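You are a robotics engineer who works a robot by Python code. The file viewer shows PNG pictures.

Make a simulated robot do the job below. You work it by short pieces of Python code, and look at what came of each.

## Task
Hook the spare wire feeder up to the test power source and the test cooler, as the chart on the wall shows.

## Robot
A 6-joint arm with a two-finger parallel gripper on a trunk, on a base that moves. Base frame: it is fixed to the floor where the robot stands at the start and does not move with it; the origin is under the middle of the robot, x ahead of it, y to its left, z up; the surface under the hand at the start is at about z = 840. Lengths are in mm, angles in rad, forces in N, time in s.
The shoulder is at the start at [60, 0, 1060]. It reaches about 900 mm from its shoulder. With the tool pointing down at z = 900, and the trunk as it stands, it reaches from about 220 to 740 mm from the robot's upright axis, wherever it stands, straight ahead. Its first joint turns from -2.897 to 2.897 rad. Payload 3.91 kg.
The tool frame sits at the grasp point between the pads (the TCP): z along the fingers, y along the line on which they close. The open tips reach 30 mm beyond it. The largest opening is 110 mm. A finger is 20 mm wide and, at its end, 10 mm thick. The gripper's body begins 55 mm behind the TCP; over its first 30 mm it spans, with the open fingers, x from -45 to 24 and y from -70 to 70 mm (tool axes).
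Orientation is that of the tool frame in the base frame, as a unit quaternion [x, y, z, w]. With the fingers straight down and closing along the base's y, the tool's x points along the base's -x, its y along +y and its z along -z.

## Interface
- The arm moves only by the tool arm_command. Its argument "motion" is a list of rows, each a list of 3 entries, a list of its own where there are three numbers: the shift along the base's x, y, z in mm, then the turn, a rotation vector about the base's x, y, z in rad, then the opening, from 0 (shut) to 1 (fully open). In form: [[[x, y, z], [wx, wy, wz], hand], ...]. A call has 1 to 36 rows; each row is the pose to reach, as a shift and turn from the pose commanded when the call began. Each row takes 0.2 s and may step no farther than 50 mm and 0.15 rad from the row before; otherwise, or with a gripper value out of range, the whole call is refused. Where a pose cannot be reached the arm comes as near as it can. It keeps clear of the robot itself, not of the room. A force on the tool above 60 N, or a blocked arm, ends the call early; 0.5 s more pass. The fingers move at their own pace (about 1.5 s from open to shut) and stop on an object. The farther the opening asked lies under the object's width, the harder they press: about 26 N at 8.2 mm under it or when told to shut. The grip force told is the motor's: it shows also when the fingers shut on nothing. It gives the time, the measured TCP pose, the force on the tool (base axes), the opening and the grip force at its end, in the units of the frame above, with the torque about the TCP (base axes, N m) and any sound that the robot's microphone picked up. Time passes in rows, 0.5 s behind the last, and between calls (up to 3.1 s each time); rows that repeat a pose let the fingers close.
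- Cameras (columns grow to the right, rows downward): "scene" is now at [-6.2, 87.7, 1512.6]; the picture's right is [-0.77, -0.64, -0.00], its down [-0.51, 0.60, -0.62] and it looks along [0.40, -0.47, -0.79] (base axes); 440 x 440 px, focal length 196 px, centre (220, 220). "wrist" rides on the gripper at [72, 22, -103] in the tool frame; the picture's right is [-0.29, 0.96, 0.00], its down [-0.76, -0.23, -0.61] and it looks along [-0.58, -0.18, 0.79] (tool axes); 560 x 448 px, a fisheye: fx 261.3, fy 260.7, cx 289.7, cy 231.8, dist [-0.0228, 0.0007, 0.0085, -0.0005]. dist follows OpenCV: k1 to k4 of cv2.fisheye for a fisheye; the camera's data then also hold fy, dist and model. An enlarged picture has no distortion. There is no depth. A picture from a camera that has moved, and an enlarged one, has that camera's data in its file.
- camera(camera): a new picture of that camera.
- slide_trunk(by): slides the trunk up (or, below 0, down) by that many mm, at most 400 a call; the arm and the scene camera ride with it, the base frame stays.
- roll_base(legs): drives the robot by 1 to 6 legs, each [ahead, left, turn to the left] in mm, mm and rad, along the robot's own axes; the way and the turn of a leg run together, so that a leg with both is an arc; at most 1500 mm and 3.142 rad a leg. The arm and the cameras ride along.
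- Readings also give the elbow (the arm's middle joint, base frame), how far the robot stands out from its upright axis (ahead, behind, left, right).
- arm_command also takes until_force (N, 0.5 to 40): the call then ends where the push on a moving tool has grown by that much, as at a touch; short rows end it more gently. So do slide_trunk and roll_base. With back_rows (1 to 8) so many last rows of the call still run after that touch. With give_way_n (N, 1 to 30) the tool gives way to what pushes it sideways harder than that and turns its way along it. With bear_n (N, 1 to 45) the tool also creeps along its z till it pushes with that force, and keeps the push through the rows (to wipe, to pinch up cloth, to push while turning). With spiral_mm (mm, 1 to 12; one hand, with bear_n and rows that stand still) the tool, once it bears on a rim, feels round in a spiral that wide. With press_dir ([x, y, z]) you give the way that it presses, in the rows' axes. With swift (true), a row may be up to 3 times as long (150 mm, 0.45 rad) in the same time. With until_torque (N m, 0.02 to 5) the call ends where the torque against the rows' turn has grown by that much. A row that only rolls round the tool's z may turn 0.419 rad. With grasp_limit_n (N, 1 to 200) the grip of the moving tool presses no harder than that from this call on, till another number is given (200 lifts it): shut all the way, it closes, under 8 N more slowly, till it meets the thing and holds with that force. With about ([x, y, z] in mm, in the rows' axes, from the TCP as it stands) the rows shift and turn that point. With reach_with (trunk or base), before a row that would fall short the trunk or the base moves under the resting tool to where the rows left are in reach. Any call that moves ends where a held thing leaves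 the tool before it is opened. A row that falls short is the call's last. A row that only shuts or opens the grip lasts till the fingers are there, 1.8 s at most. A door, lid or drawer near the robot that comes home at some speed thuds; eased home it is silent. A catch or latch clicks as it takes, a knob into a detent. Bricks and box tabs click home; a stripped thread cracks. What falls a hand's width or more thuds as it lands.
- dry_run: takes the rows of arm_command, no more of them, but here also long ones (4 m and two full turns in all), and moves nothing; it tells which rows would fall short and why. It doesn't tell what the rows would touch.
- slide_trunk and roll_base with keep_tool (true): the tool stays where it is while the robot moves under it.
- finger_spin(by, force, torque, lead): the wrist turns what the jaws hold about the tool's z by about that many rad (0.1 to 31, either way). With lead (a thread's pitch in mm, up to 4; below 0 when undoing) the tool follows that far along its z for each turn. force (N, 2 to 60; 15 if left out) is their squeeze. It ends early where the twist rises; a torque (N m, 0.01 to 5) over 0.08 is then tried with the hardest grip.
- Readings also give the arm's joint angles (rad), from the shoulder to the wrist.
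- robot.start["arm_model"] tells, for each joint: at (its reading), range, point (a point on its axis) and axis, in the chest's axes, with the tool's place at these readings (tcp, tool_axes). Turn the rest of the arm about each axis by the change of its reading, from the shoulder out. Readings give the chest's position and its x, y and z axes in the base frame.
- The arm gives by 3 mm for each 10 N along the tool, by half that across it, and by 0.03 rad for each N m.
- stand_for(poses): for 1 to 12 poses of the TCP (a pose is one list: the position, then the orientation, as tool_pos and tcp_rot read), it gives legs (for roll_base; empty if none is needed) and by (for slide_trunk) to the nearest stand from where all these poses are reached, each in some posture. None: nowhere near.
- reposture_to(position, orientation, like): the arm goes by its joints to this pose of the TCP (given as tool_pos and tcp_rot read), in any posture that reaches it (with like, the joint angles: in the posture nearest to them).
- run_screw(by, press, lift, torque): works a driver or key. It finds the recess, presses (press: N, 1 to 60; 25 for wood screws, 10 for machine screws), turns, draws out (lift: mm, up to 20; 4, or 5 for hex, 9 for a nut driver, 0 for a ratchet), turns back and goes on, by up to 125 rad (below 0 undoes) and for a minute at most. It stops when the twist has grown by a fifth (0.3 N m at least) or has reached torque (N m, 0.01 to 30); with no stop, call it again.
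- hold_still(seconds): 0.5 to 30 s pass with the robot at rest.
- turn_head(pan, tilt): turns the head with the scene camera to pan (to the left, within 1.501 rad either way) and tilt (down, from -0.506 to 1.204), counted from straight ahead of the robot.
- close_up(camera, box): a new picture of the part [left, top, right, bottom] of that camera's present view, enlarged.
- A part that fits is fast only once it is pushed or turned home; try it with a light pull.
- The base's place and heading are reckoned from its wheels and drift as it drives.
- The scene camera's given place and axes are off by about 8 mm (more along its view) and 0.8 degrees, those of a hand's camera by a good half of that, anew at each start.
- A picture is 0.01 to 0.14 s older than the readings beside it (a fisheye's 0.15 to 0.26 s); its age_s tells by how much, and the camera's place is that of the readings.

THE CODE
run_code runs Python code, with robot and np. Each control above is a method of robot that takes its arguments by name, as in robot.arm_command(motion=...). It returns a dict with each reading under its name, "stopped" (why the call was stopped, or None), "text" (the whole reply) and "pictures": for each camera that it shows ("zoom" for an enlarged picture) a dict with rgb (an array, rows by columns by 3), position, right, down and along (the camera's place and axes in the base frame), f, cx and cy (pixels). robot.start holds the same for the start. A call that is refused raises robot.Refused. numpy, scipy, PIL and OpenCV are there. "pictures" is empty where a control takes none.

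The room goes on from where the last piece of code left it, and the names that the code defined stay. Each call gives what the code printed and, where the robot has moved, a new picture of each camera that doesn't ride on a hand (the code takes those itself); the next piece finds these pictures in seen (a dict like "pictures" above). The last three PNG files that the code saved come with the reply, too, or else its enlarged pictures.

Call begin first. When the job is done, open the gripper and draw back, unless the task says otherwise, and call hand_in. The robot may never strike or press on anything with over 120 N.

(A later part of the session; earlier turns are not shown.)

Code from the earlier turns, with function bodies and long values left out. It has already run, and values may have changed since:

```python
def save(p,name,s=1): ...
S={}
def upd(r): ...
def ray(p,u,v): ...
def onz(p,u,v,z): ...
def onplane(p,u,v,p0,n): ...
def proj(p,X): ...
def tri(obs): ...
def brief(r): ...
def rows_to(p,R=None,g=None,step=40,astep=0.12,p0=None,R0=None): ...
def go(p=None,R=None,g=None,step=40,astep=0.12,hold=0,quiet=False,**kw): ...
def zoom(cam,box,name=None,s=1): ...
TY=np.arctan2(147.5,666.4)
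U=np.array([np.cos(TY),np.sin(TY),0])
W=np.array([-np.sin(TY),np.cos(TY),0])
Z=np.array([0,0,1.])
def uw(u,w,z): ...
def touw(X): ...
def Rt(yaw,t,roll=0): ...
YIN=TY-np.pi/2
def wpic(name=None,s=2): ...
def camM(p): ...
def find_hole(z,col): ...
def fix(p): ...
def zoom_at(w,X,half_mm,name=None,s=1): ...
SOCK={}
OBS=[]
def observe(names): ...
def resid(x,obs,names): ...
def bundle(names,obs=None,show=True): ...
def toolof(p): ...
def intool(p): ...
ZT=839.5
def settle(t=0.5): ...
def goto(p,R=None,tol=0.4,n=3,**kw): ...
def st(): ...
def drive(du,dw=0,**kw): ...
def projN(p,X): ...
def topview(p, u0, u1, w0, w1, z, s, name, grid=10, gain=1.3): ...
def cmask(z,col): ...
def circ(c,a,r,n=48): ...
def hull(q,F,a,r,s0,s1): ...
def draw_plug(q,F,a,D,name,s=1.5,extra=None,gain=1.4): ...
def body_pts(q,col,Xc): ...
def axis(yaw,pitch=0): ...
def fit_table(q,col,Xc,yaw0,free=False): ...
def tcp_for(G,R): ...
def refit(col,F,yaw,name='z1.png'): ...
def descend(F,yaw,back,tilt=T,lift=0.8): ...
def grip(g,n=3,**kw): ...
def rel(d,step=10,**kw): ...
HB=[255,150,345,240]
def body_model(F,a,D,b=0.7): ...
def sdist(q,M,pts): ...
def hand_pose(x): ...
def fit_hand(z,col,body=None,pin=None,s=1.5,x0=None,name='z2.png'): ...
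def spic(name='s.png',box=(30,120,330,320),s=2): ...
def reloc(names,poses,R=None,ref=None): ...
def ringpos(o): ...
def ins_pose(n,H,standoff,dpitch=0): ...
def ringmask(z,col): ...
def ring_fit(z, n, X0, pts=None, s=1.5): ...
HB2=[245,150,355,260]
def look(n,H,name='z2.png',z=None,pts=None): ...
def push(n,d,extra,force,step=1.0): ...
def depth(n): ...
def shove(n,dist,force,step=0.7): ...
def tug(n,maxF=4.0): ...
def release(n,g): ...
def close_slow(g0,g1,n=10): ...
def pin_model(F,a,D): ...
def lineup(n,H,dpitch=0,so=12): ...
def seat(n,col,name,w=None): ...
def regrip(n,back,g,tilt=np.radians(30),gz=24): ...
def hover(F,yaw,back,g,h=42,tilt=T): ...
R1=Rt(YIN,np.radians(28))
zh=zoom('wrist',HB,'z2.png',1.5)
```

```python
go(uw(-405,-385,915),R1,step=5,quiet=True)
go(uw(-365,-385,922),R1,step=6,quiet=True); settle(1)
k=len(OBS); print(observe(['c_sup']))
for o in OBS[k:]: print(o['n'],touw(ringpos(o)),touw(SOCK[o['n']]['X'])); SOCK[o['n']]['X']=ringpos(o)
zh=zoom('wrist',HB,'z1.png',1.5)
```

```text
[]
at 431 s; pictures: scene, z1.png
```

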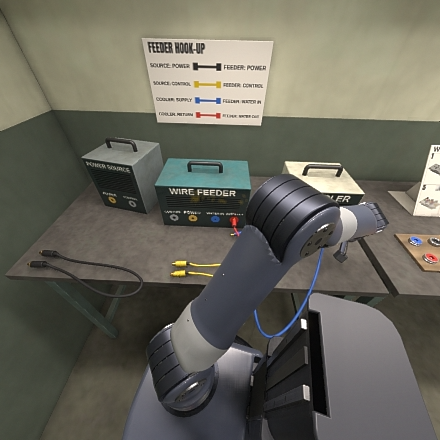

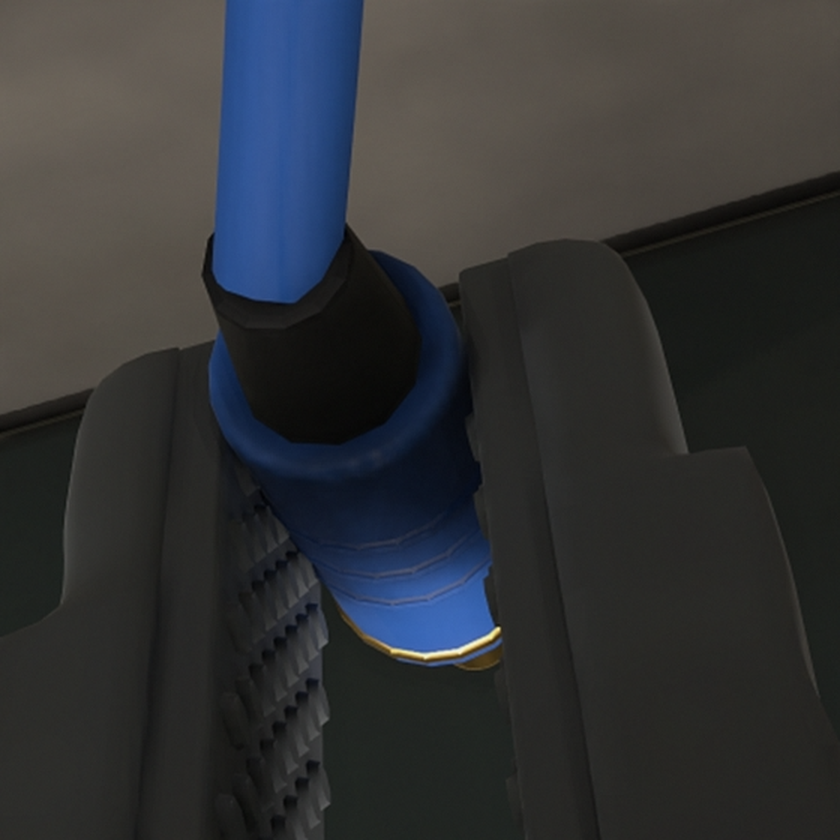

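```python
HBl=fit_hand(zh,'blue',body=[(209,380),(214,345),(220,425),(290,535),(340,610),(385,654),(425,666),(455,664),(410,264),(440,292),(460,335),(375,251)],pin=[(480,670),(463,667),(497,665)],name='z1.png')
SOCK['c_sup']['X']=uw(-411,-458.3,890.8)
d=lineup('c_sup',HBl,so=14)
```

```text
centre [-0.441  0.014 24.679] pitch 34.0 yaw 0.2 front [-14.114   0.08   33.915] tip [-26.957   0.142  42.592] rms 0.57
uwz [-411.9 -397.3  911. ] F(uwz) [ 0.6  0.6 -1.1] gap 13.4 gf 26.3 j [ 2.41  0.78  0.    1.12  0.61  1.01 -1.33] t 436.2
ring inliers 109 of 789
hole-tip: side(+u) 0.41  up 0.10  standoff 14.74  hole at [-411.368 -458.18   890.182]
at 436 s; pictures: scene, z1.png, z2.png
```

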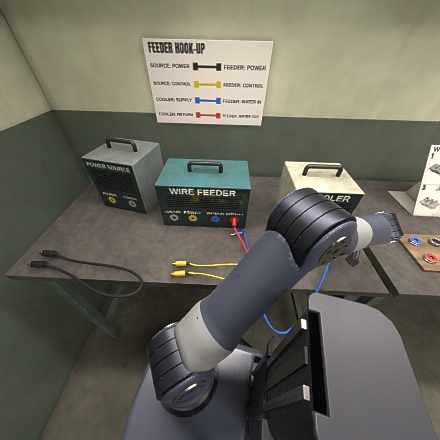

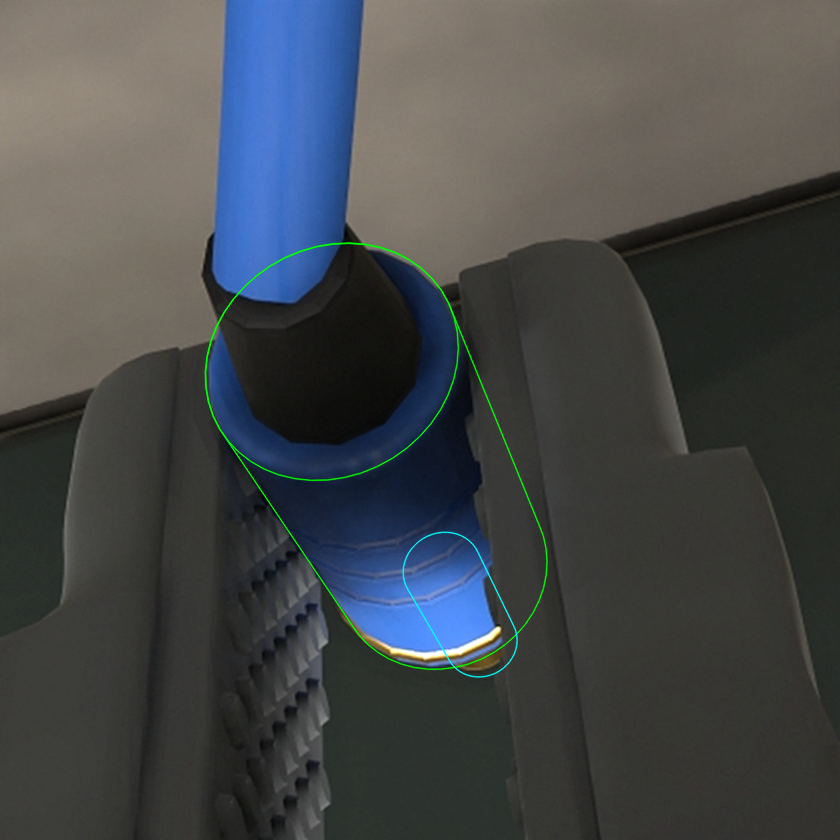

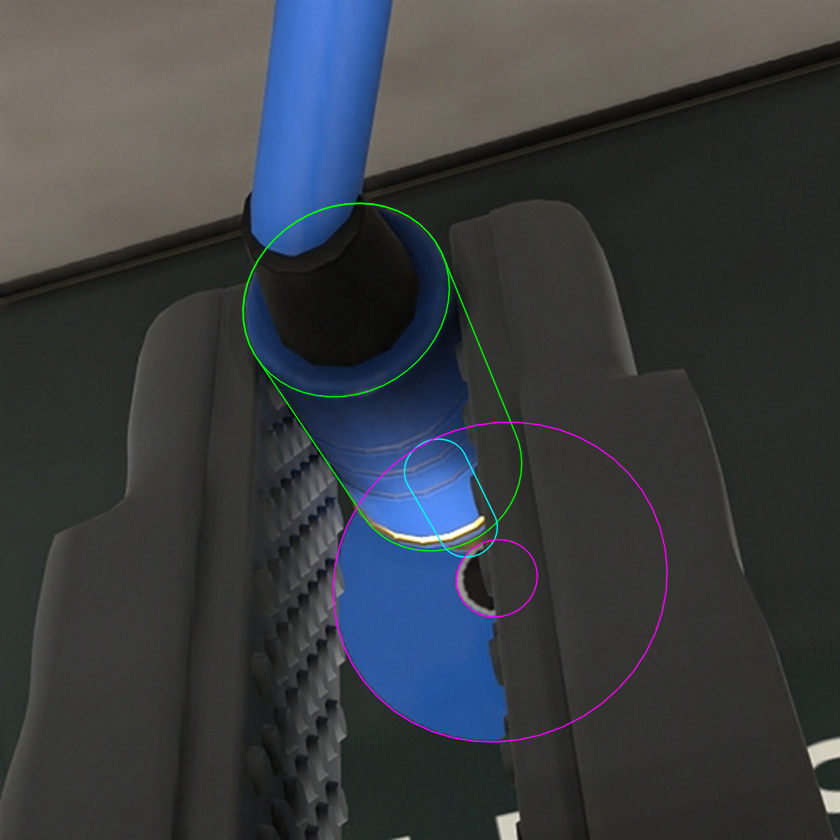

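```python
r=push('c_sup',d,15,8)
if depth('c_sup')[0]>5:
    r=shove('c_sup',13,22)
z=zoom('wrist',HB2,'z2.png',1.5)
```

```text
["stopped in row 21: the force on the tool changed by as much as was asked; the commanded pose now lies on the row's line, as far along as the tool got"]
uwz [-410.5 -422.9  911.1] F(uwz) [ 0.6  0.5 -0.6] gap 13.4 gf 25.9 j [ 2.37  0.82  0.    1.05  0.59  1.03 -1.27] t 443.1
pin depth [10.87  0.98 -0.  ]
['mean force: [-0.25, 17.42, 0.44]', 'heard: snap']
uwz [-410.9 -429.1  911.9] F(uwz) [ 4.  16.9 -0.3] gap 13.4 gf 25.7 j [ 2.35  0.83  0.    1.03  0.58  1.03 -1.24] t 447.4
pin depth [17.12  0.52  0.8 ]
at 447 s; pictures: scene, z2.png
```

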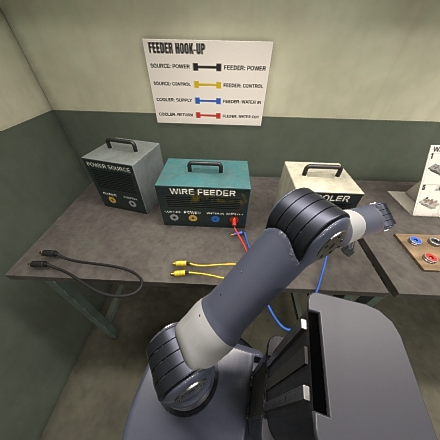

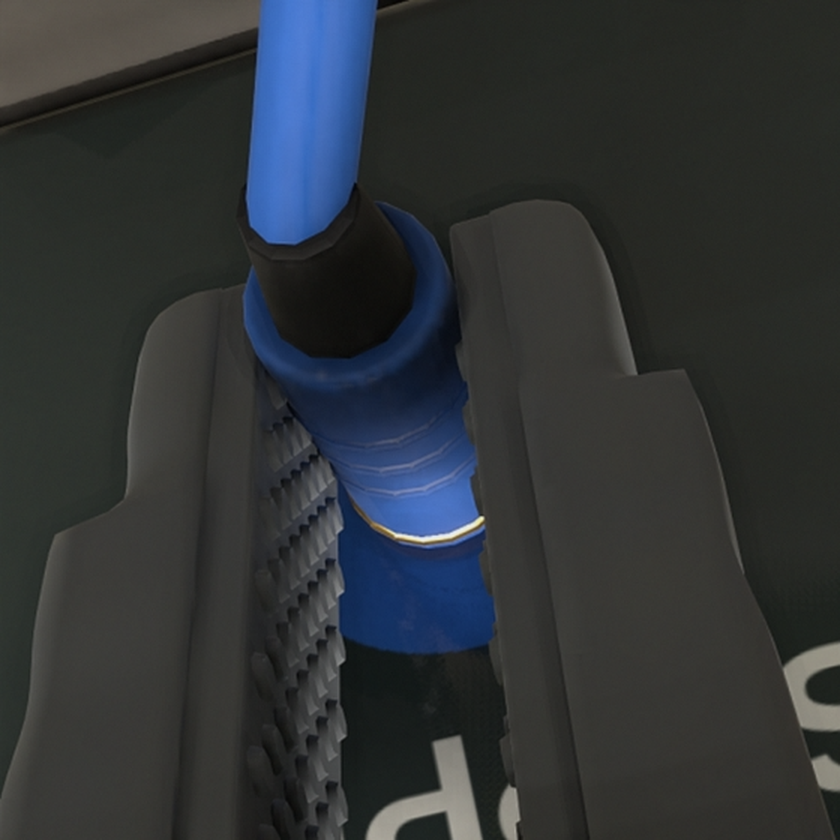

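```python
S['d0']=depth('c_sup')[0]; tug('c_sup',3.5); release('c_sup',0.3)
go(uw(-320,-400,990),Rt(YIN,np.radians(10)),step=25,hold=2,quiet=True); settle()
_=seat('c_sup','blue','z1.png')
go(uw(-70,-375,985),Rt(YIN,np.radians(8)),step=25,hold=2,quiet=True); settle()
w9=wpic('w.png')
```

```text
13.2 17.12  | 8.9 17.02  | 4.7 17.04  | 5.5 17.02  | 1.6 17.0  | 1.0 17.0  | 1.5 17.0  | -1.1 17.0  | -3.9 16.92  | 
uwz [-413.  -427.1  910.7] F(uwz) [ 1.1  0.7 -0.5] gap 33.5 gf 0.1 j [ 2.36  0.83  0.    1.04  0.59  1.03 -1.26] t 455.7
uwz [-412.1 -403.   966.7] F(uwz) [0.7 0.5 0. ] gap 33.5 gf 0.1 j [ 2.4   0.74  0.    1.02  0.57  1.13 -1.23] t 457.5
ring inliers 184 of 852
at 463 s; pictures: scene, z1.png, w.png
```

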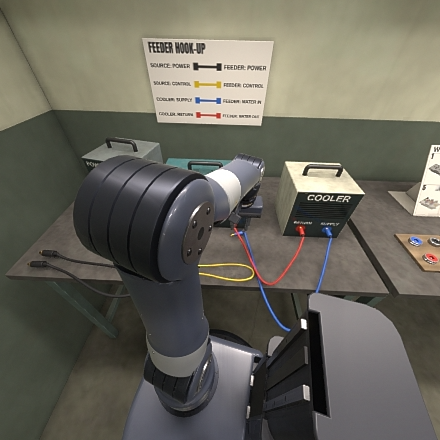

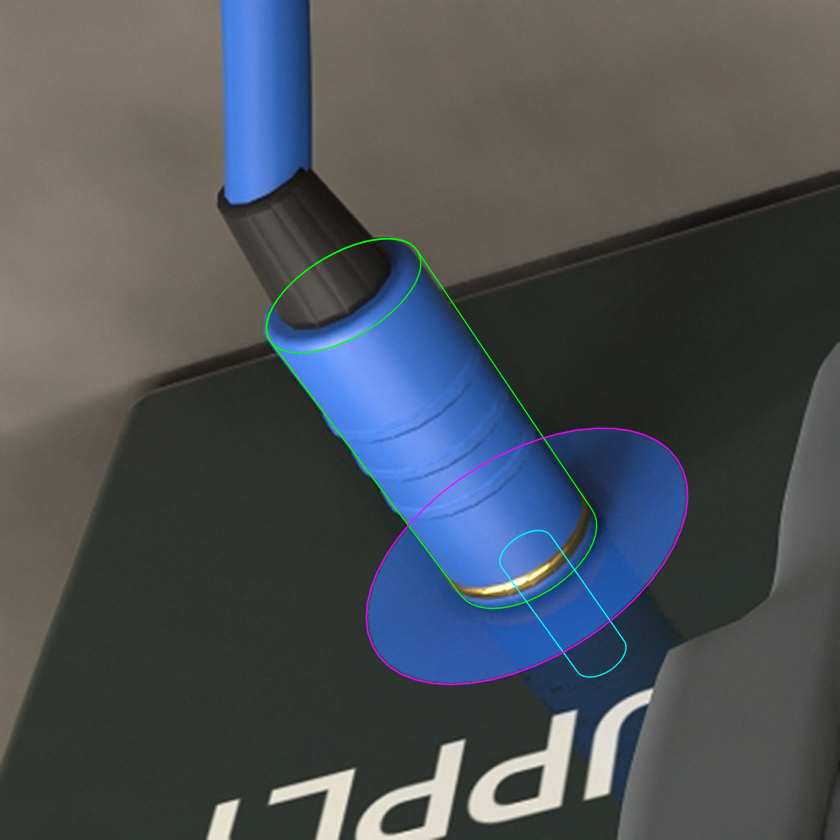

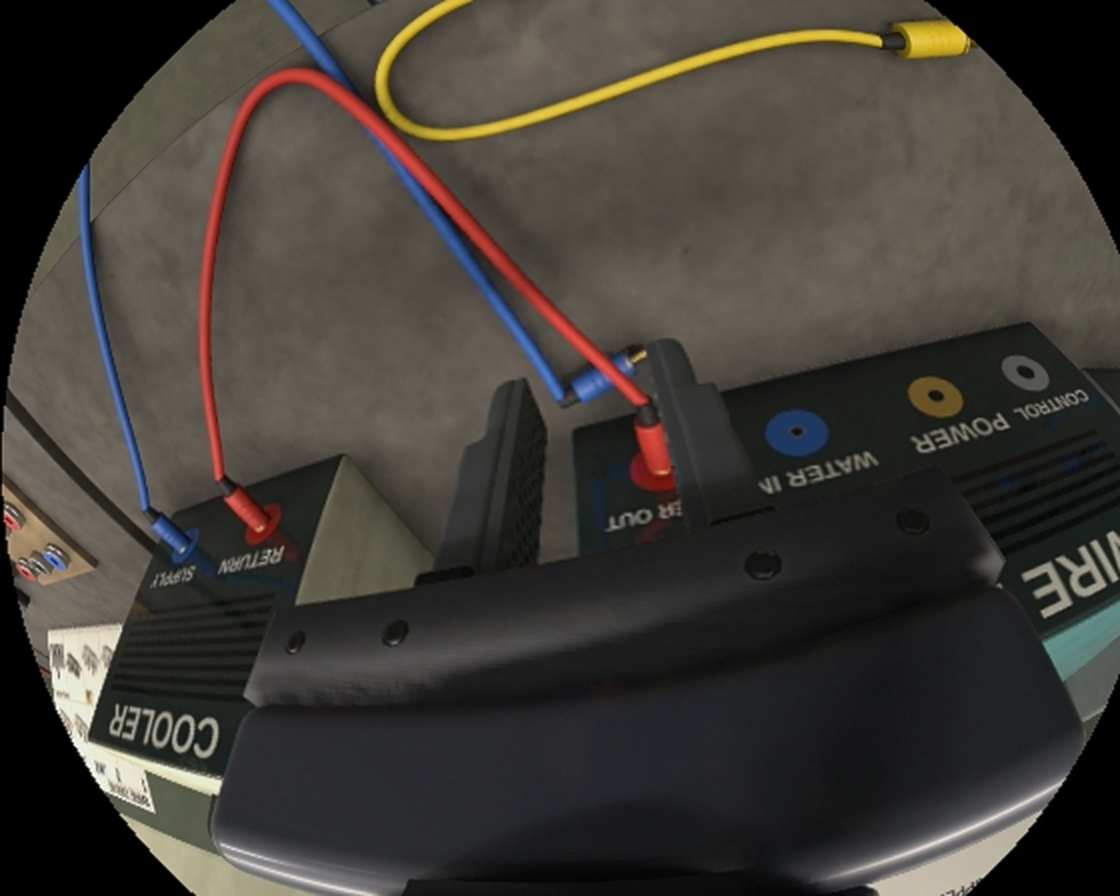

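```python
go(uw(-20,-385,975),Rt(YIN-0.3,np.radians(5)),step=25,hold=2,quiet=True); settle()
wa=wpic('w.png')
X=onz(fix(w9),595/2,380/2,ZT+7.5); print(touw(X))
za=zoom_at(wa,X+Z*15,70); save(za,'z1.png',1.5)
topview(fix(za),-140,-10,-500,-380,ZT+7.5,7,'t.png')
```

```text
[ -81.706 -455.061  847.   ]
at 465 s; pictures: scene, w.png, z1.png, t.png
```

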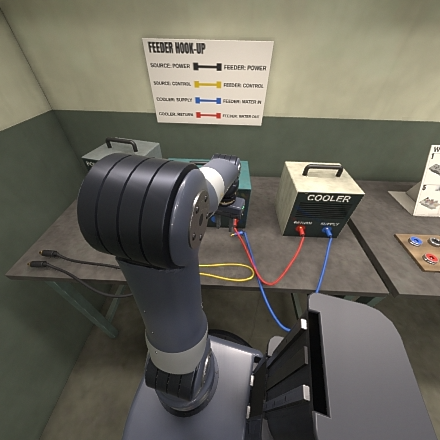

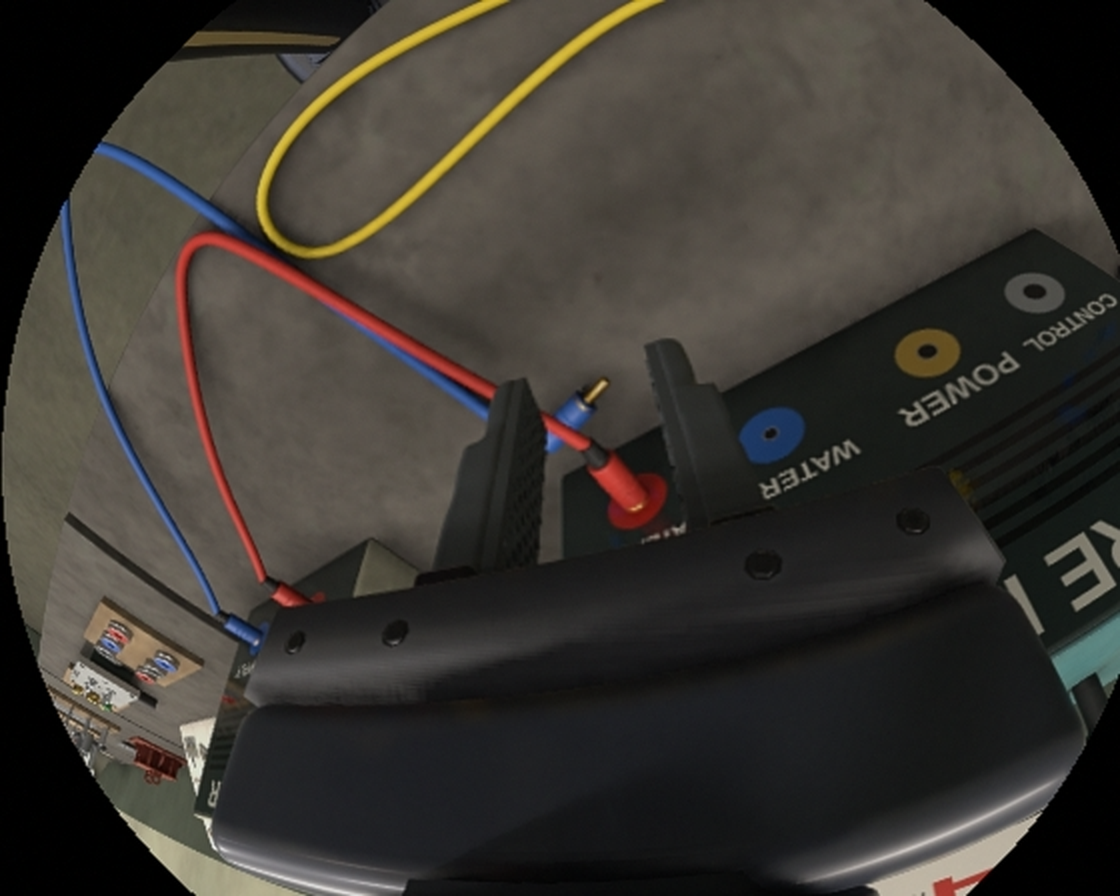

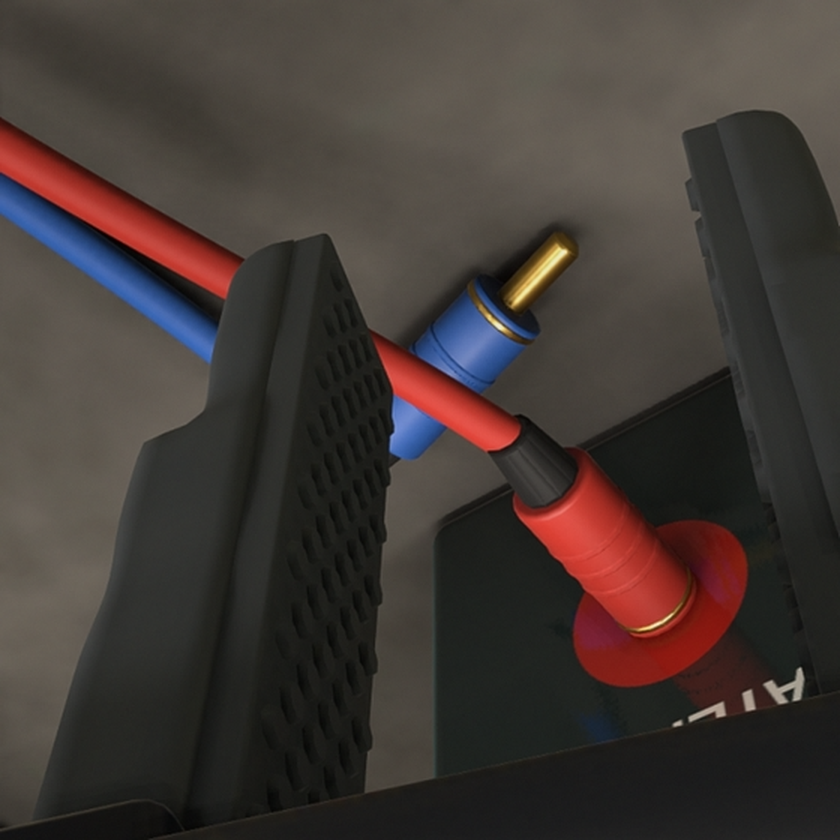

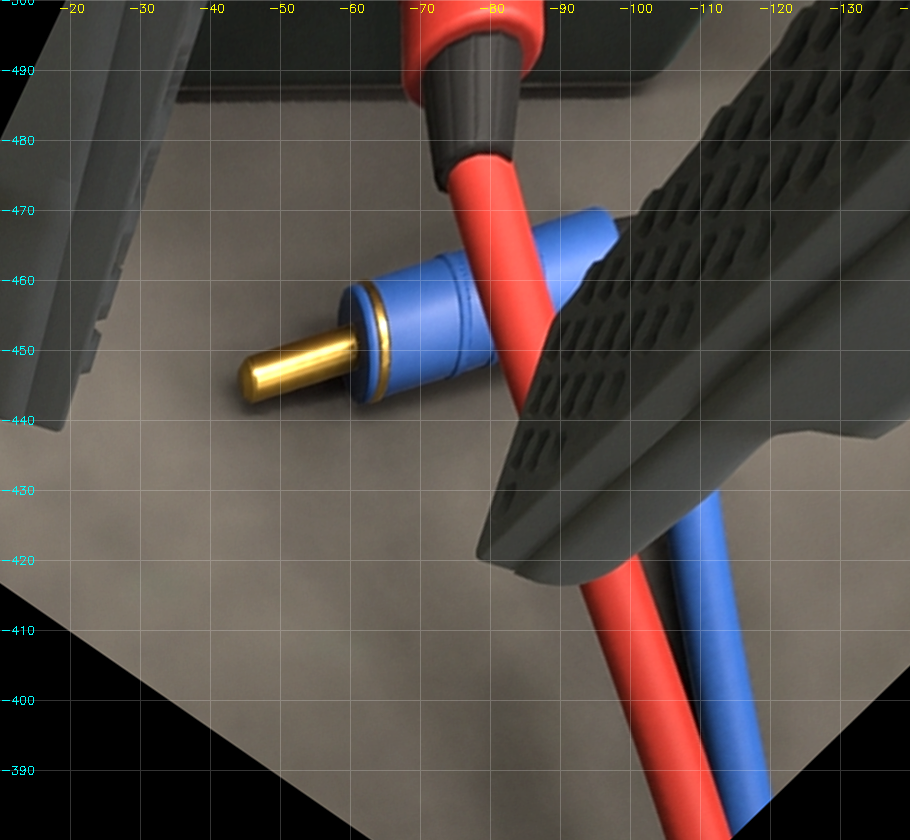

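```python
def hand_pts(gap):
    P=[]
    for sy in (-1,1):
        for x in (-10,10):
            for z,t in ((30,10),(10,15),(-20,17),(-55,18)):
                P+= [[x,sy*gap/2,z],[x,sy*(gap/2+t),z]]
    B=[[x,y,z] for x in (-47,26) for y in (-72,72) for z in (-55,-85)]+[[x,y,z] for x in (-50,36) for y in (-72,72) for z in (-85,-120)]
    Cm=[[73+a,17+b,-108+c] for a in (-22,22) for b in (-24,24) for c in (-22,18)]
    return np.array(P,float),np.array(B,float),np.array(Cm,float)
def clear(P,R,gap):
    for nm,X in zip(('fingers','body','camera'),hand_pts(gap)):
        Y=np.array([touw(P+R.apply(x)) for x in X]); print(nm,'u',Y[:,0].min().round(),Y[:,0].max().round(),'w',Y[:,1].min().round(),Y[:,1].max().round(),'z',Y[:,2].min().round(1))
Fb=uw(-61.5,-451,ZT+7.5); yb=TY+np.radians(18)
psi=TY+np.radians(43); tl=np.radians(-52); Rr_=Rt(psi,tl)
corner=Fb-axis(yb)*10; corner[2]=ZT+1.2
Pg=corner-Rr_.apply([-10,0,30]); print(touw(Pg)); clear(Pg,Rr_,30)
Ppre=Pg-Rr_.apply([0,0,50])+Z*10
def path_rows(poses):
    rows=[]; p0,R0=S['p'],S['R']
    for p,R in poses: rows.append([(p-p0).tolist(),(R*R0.inv()).as_rotvec().tolist(),S['g']])
    return rows
poses=[(uw(40,-370,990),Rt(YIN+0.8,0)),(uw(40,-370,990),Rt(TY,0)),(uw(40,-370,990),Rt(psi,0)),(uw(30,-380,960),Rr_),(Ppre,Rr_),(Pg,Rr_)]
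print(robot.dry_run(motion=path_rows(poses))['text'])
```

```text
[ -58.224 -442.166  867.05 ]
fingers u -97.0 0.0 w -481.0 -384.0 z 840.7
body u -87.0 83.0 w -476.0 -304.0 z 863.9
camera u -77.0 -1.0 w -439.0 -364.0 z 962.6
every row is in reach
at 465 s; pictures: scene
```

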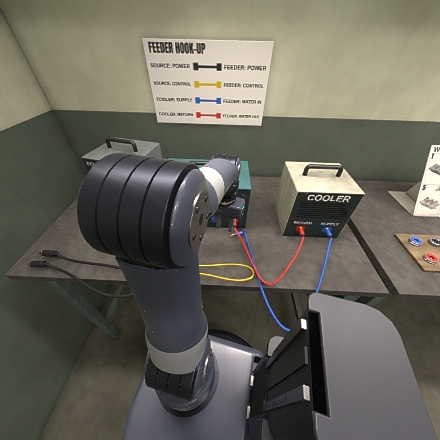

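```python
S['g']=0.27
for p,R in poses[:4]:
    go(p,R,step=20,astep=0.1,quiet=True)
st()
r=goto(Ppre,Rr_,step=6,tol=1,n=1); settle(); st()
w=wpic('w.png'); spic('z1.png',box=(170,170,290,290),s=1.5)
```

```text
uwz [  30.5 -381.3  960.8] F(uwz) [-0.1 -0.8  0.6] gap 29.6 gf 0.0 j [ 1.03  0.12  0.    2.06 -1.14  0.9  -1.27] t 474.0
uwz [ -27.7 -414.8  907.3] F(uwz) [-0.4 -0.  -1.2] gap 29.6 gf 0.2 j [ 1.25  0.3   0.    2.06 -1.42  0.69 -1.07] t 479.0
at 479 s; pictures: scene, w.png, z1.png
```

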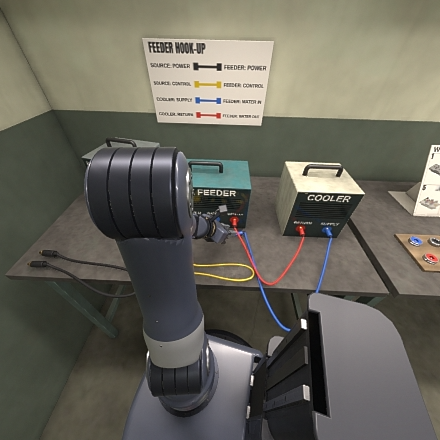

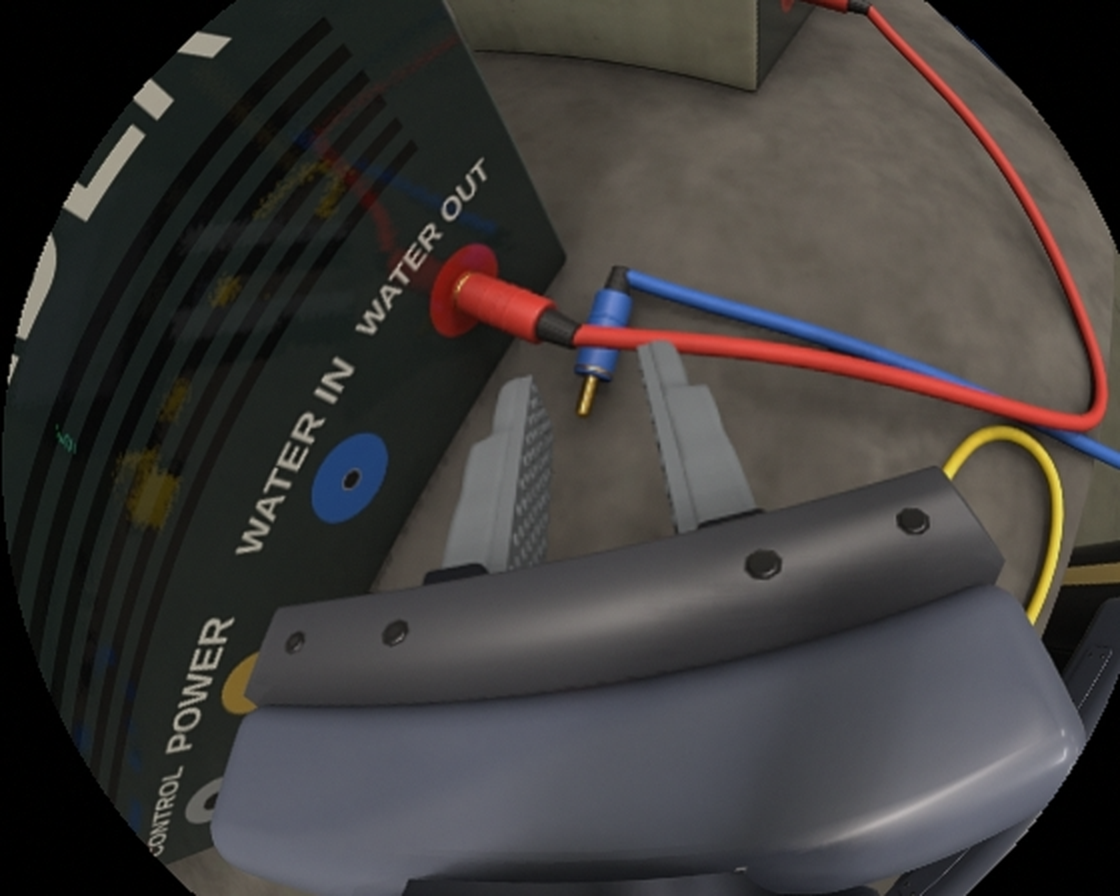

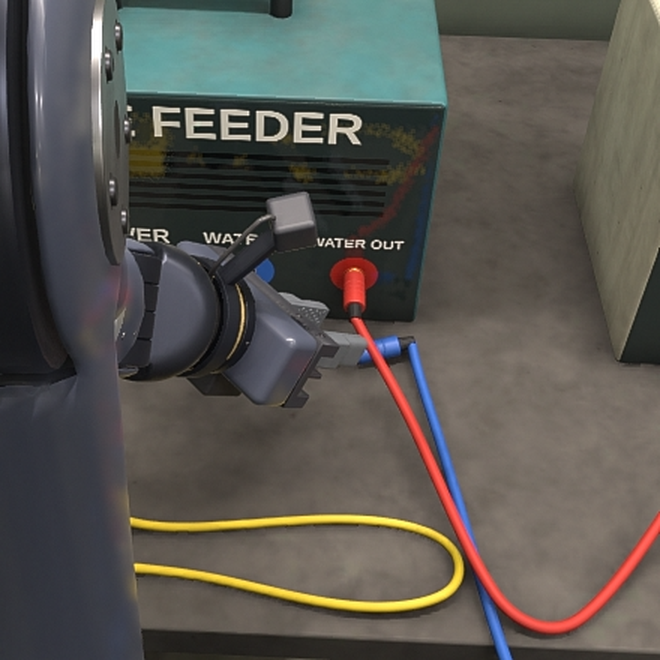

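```python
hd=axis(psi)
go(Pg+hd*35+Z*18,Rr_,step=5,quiet=True,until_force=5)
r=go(Pg+Z*5,Rr_,step=3,quiet=True,until_force=5); settle(); st()
r=go(Pg-Z*4,Rr_,step=1,quiet=True,until_force=3); st()
rel(Z*1.0); settle(); st()
zoom('wrist',[235,120,365,250],'z1.png',1.2)
close_slow(0.27,0.1,8); grip(0.0)
zoom('wrist',[235,120,365,250],'z2.png',1.2);
```

```text
uwz [ -59.5 -442.4  871.6] F(uwz) [1.6 1.  1.5] gap 29.5 gf 0.1 j [ 1.36  0.45  0.    2.01 -1.64  0.61 -0.91] t 484.1
{'stopped': "stopped in row 8: the force on the tool changed by as much as was asked; the commanded pose now lies on the row's line, as far along as the tool got", 'clock': 486.2, 'tool_pos': [38.0, -444.0, 867.1], 'tcp_rot': [-0.418, 0.795, -0.204, -0.389], 'contact_force': [0.1, 0.4, 2.4], 'torque': [-0.01, 0.06, 0.0], 'finger_gap': 29.6, 'grasp_force': 0.2, 'joint angles': [1.356, 0.468, 0.0, 2.019, -1.663, 0.618, -0.874]}
uwz [ -58.8 -441.7  867.1] F(uwz) [0.2 0.4 2.4] gap 29.6 gf 0.2 j [ 1.36  0.47  0.    2.02 -1.66  0.62 -0.87] t 486.2
uwz [ -57.3 -442.1  867.1] F(uwz) [ 0.3  1.9 -1.2] gap 29.4 gf 0.2 j [ 1.36  0.47  0.    2.02 -1.66  0.62 -0.88] t 487.2
uwz [ -57.6 -442.3  866.7] F(uwz) [-0.5  1.4  2. ] gap 13.7 gf 25.7 j [ 1.35  0.47  0.    2.02 -1.67  0.62 -0.87] t 490.6
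at 491 s; pictures: scene, z1.png, z2.png
```

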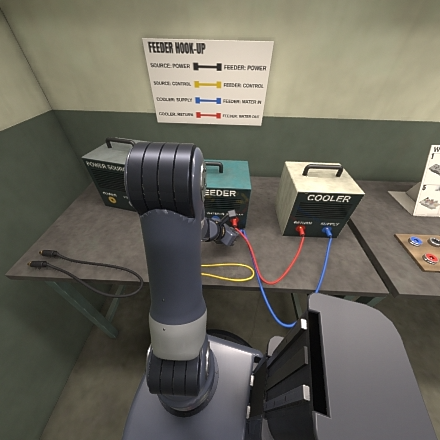

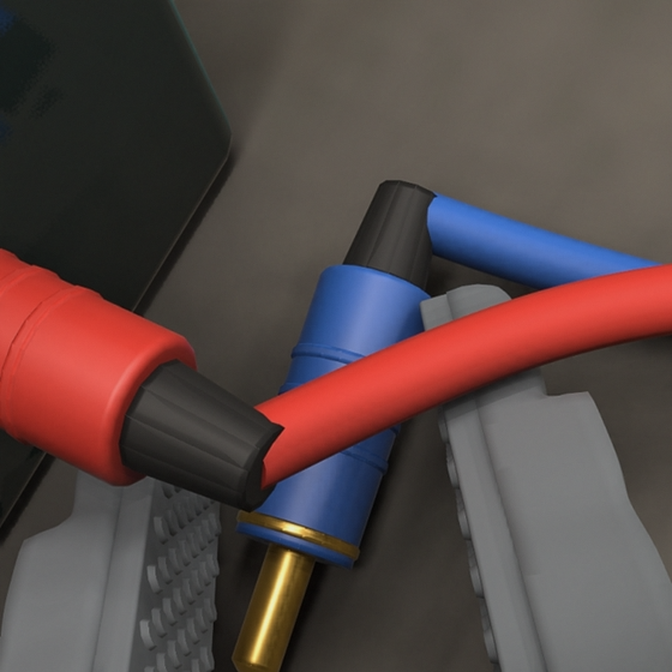

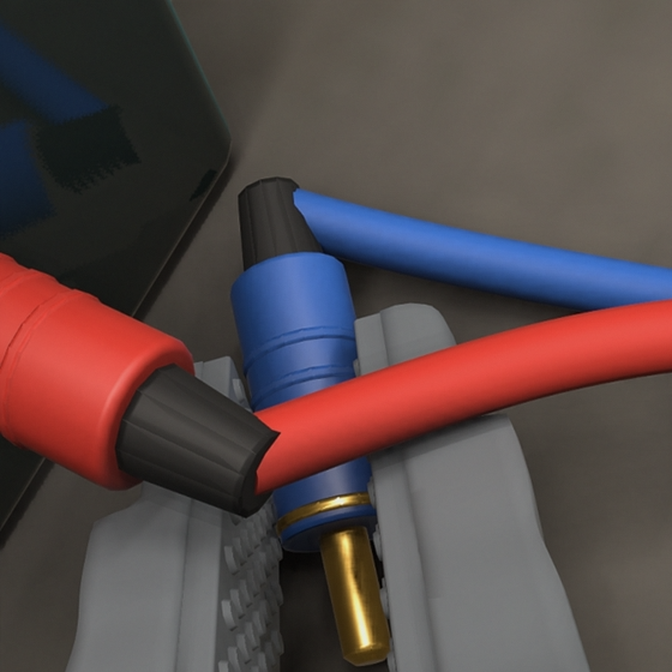

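```python
rel(Z*4,step=2)
go(S['p']+hd*45+U*25,Rr_,step=4,quiet=True); st()
def pose_corner(cu,cw,psi,t,h):
    R=Rt(psi,t); xc=-10 if t<0 else 10
    G=uw(cu,cw,0); P=G-R.apply([0,0,28]); P[2]=ZT+h-R.apply([xc,0,30])[2]; return P,R
P,R=pose_corner(40,-398,TY+np.radians(5),tl,5); clear(P,R,14)
go(P,R,step=4,astep=0.04,quiet=True); settle(1); st()
w=wpic('w.png'); spic('z1.png',box=(150,170,330,350),s=1.5)
```

```text
uwz [   0.1 -411.2  870.5] F(uwz) [ 0.4  0.1 -0.3] gap 13.7 gf 26.1 j [ 1.16  0.41  0.    2.09 -1.52  0.74 -0.86] t 495.0
fingers u 31.0 113.0 w -419.0 -367.0 z 844.5
body u 83.0 193.0 w -465.0 -313.0 z 867.7
camera u 71.0 133.0 w -402.0 -349.0 z 966.4
uwz [  61.3 -398.2  872.1] F(uwz) [ 0.7 -0.1 -1. ] gap 13.7 gf 26.0 j [ 0.95  0.61  0.    1.74 -0.88  1.31 -0.78] t 500.0
at 500 s; pictures: scene, w.png, z1.png
```

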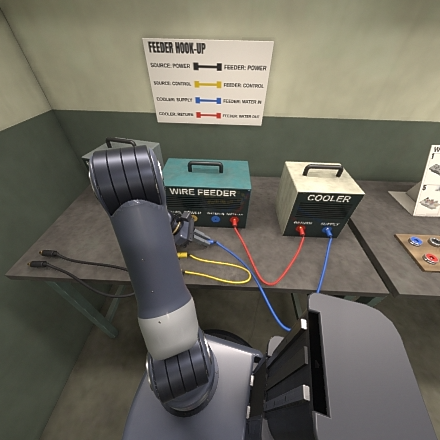

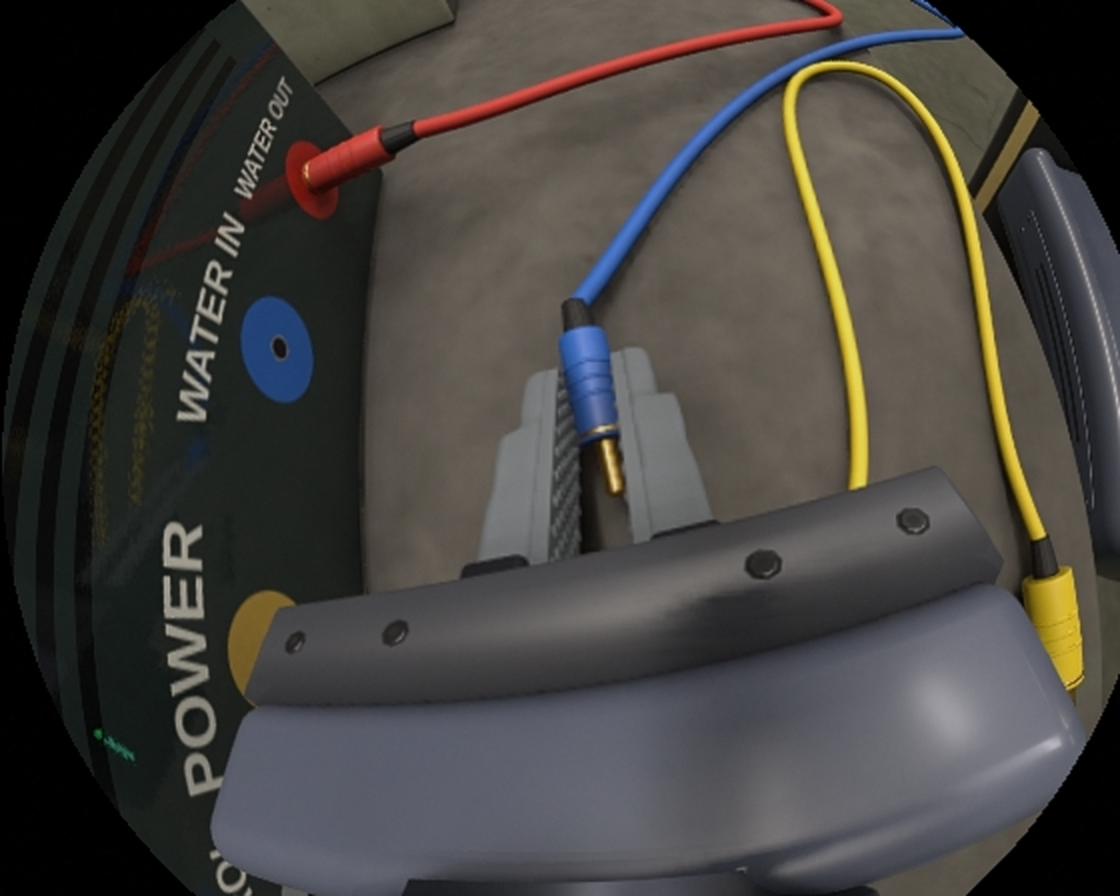

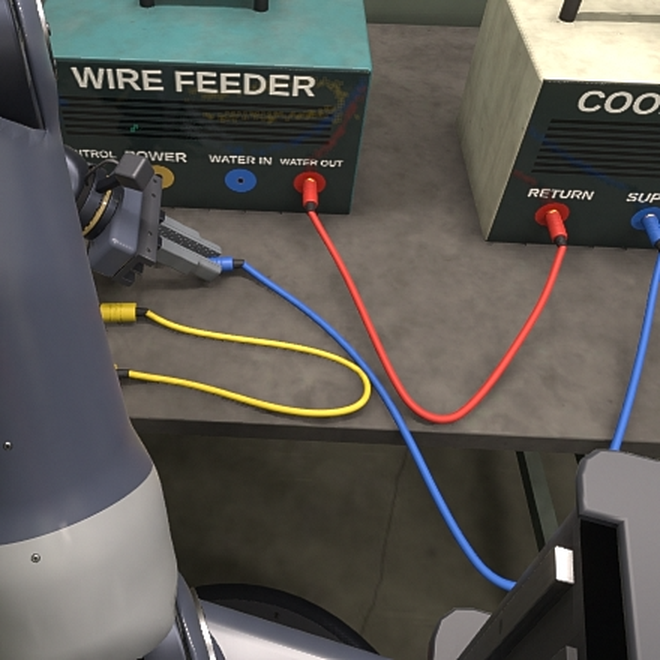

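```python
def follow(poses,**kw):
    r=upd(robot.arm_command(motion=path_rows(poses),**kw))
    if r['stopped']: print(r['stopped'])
    return r
P,R=pose_corner(40,-398,TY+np.radians(5),tl,1.8); goto(P,R,step=1.5,tol=0.7,n=1)
grip(0.0,4,grasp_limit_n=3)
ps=[pose_corner(40,-398,TY+np.radians(5-25*f),np.radians(-52+52*f),1.8) for f in np.linspace(0,1,27)[1:]]
r=follow(ps,until_force=8); settle(); st()
w=wpic('w.png',1.5); zoom('wrist',HB2,'z1.png',1.2);
```

```text
uwz [  62.4 -395.3  868.2] F(uwz) [-0.   0.3  0.1] gap 14.6 gf 4.4 j [ 0.94  0.61  0.    1.74 -0.88  1.31 -0.77] t 502.9
uwz [  38.5 -397.5  870.7] F(uwz) [-0.3 -0.1  1. ] gap 14.8 gf 2.8 j [ 1.41  0.42  0.    1.73  0.    1.   -1.28] t 509.6
at 510 s; pictures: scene, w.png, z1.png
```

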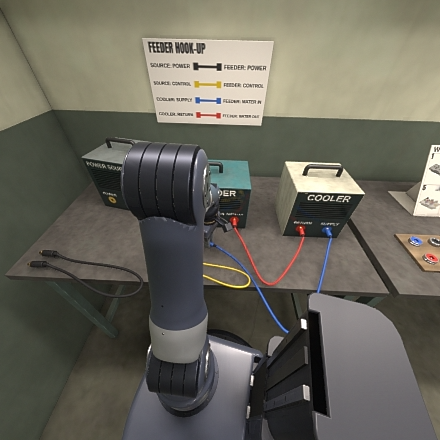

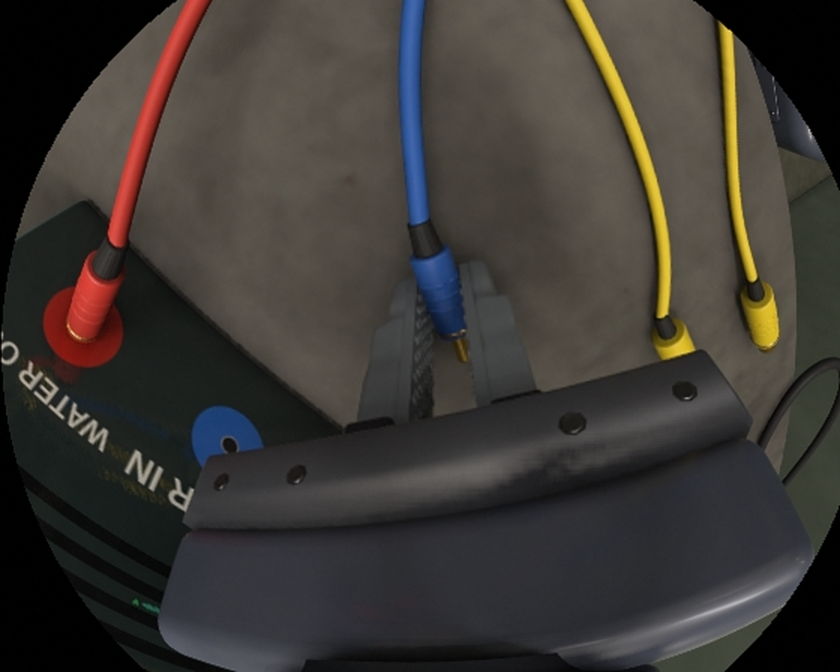

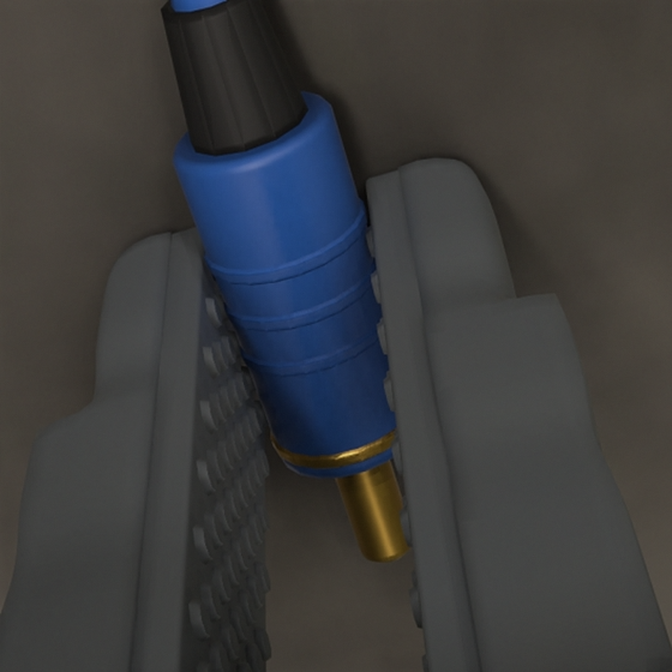

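```python
ps=[pose_corner(40-15*f,-398+15*min(1,3*f),TY+np.radians(-20-70*f),np.radians(28*f),1.8) for f in np.linspace(0,1,31)[1:]]
for i in (4,9,14,19): clear(*ps[i],15)
r=follow(ps,until_force=8); settle(); st()
zh=zoom('wrist',HB,'z1.png',1.5); w=wpic('w.png',1.5)
```

```text
fingers u 10.0 57.0 w -415.0 -360.0 z 841.3
body u -41.0 110.0 w -473.0 -304.0 z 924.7
camera u -58.0 8.0 w -365.0 -299.0 z 954.0
fingers u 1.0 55.0 w -404.0 -348.0 z 841.3
body u -58.0 108.0 w -458.0 -290.0 z 922.6
camera u -57.0 13.0 w -340.0 -271.0 z 945.9
fingers u -5.0 54.0 w -401.0 -344.0 z 841.3
body u -67.0 106.0 w -445.0 -284.0 z 919.9
camera u -48.0 21.0 w -323.0 -253.0 z 937.2
fingers u -8.0 52.0 w -399.0 -340.0 z 841.3
body u -68.0 103.0 w -428.0 -280.0 z 916.7
camera u -32.0 34.0 w -307.0 -238.0 z 927.8
uwz [  26.4 -369.7  873.6] F(uwz) [-0.8  1.5  0.3] gap 14.8 gf 2.7 j [ 1.49  0.18  0.    2.13  0.18  0.35 -0.28] t 516.6
at 517 s; pictures: scene, z1.png, w.png
```

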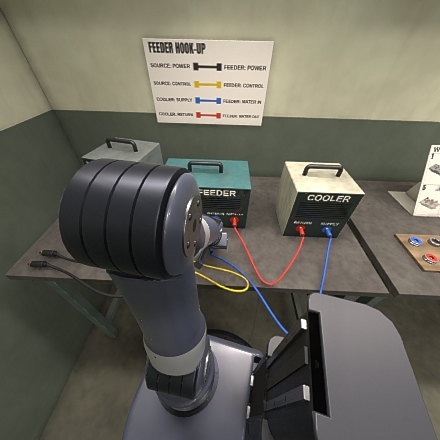

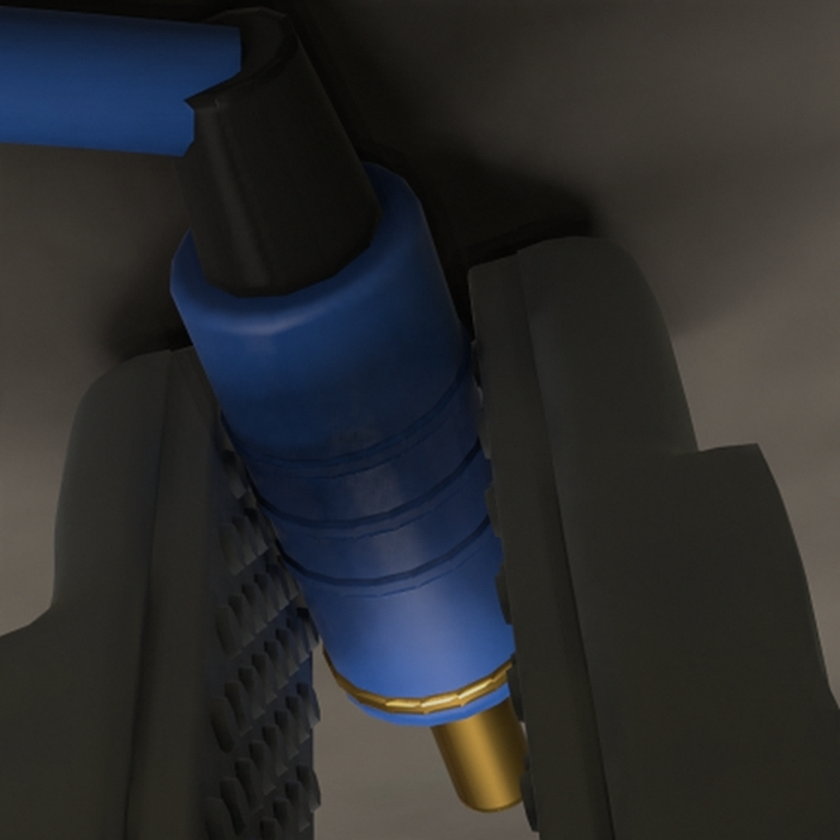

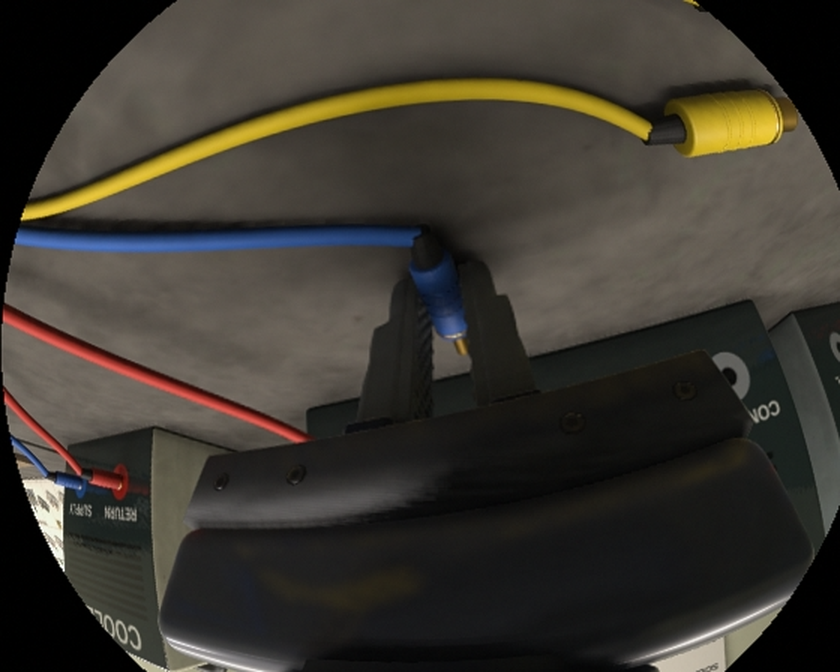

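```python
rel(-W*20,step=3)
grip(0.175,3,grasp_limit_n=200)
rel(W*8-Z*0.5,step=3); settle()
zoom('wrist',HB,'z1.png',1.2)
grip(0.0,4)
zh=zoom('wrist',HB,'z2.png',1.5)
```

```text
uwz [  25.3 -390.   872.3] F(uwz) [-0.1 -0.7  0.7] gap 19.8 gf 0.5 j [ 1.48  0.23  0.    2.08  0.15  0.36 -0.24] t 523.9
uwz [  24.2 -383.   873. ] F(uwz) [0.3 0.1 0.2] gap 13.4 gf 25.6 j [ 1.48  0.21  0.    2.1   0.16  0.36 -0.26] t 526.9
at 527 s; pictures: scene, z1.png, z2.png
```

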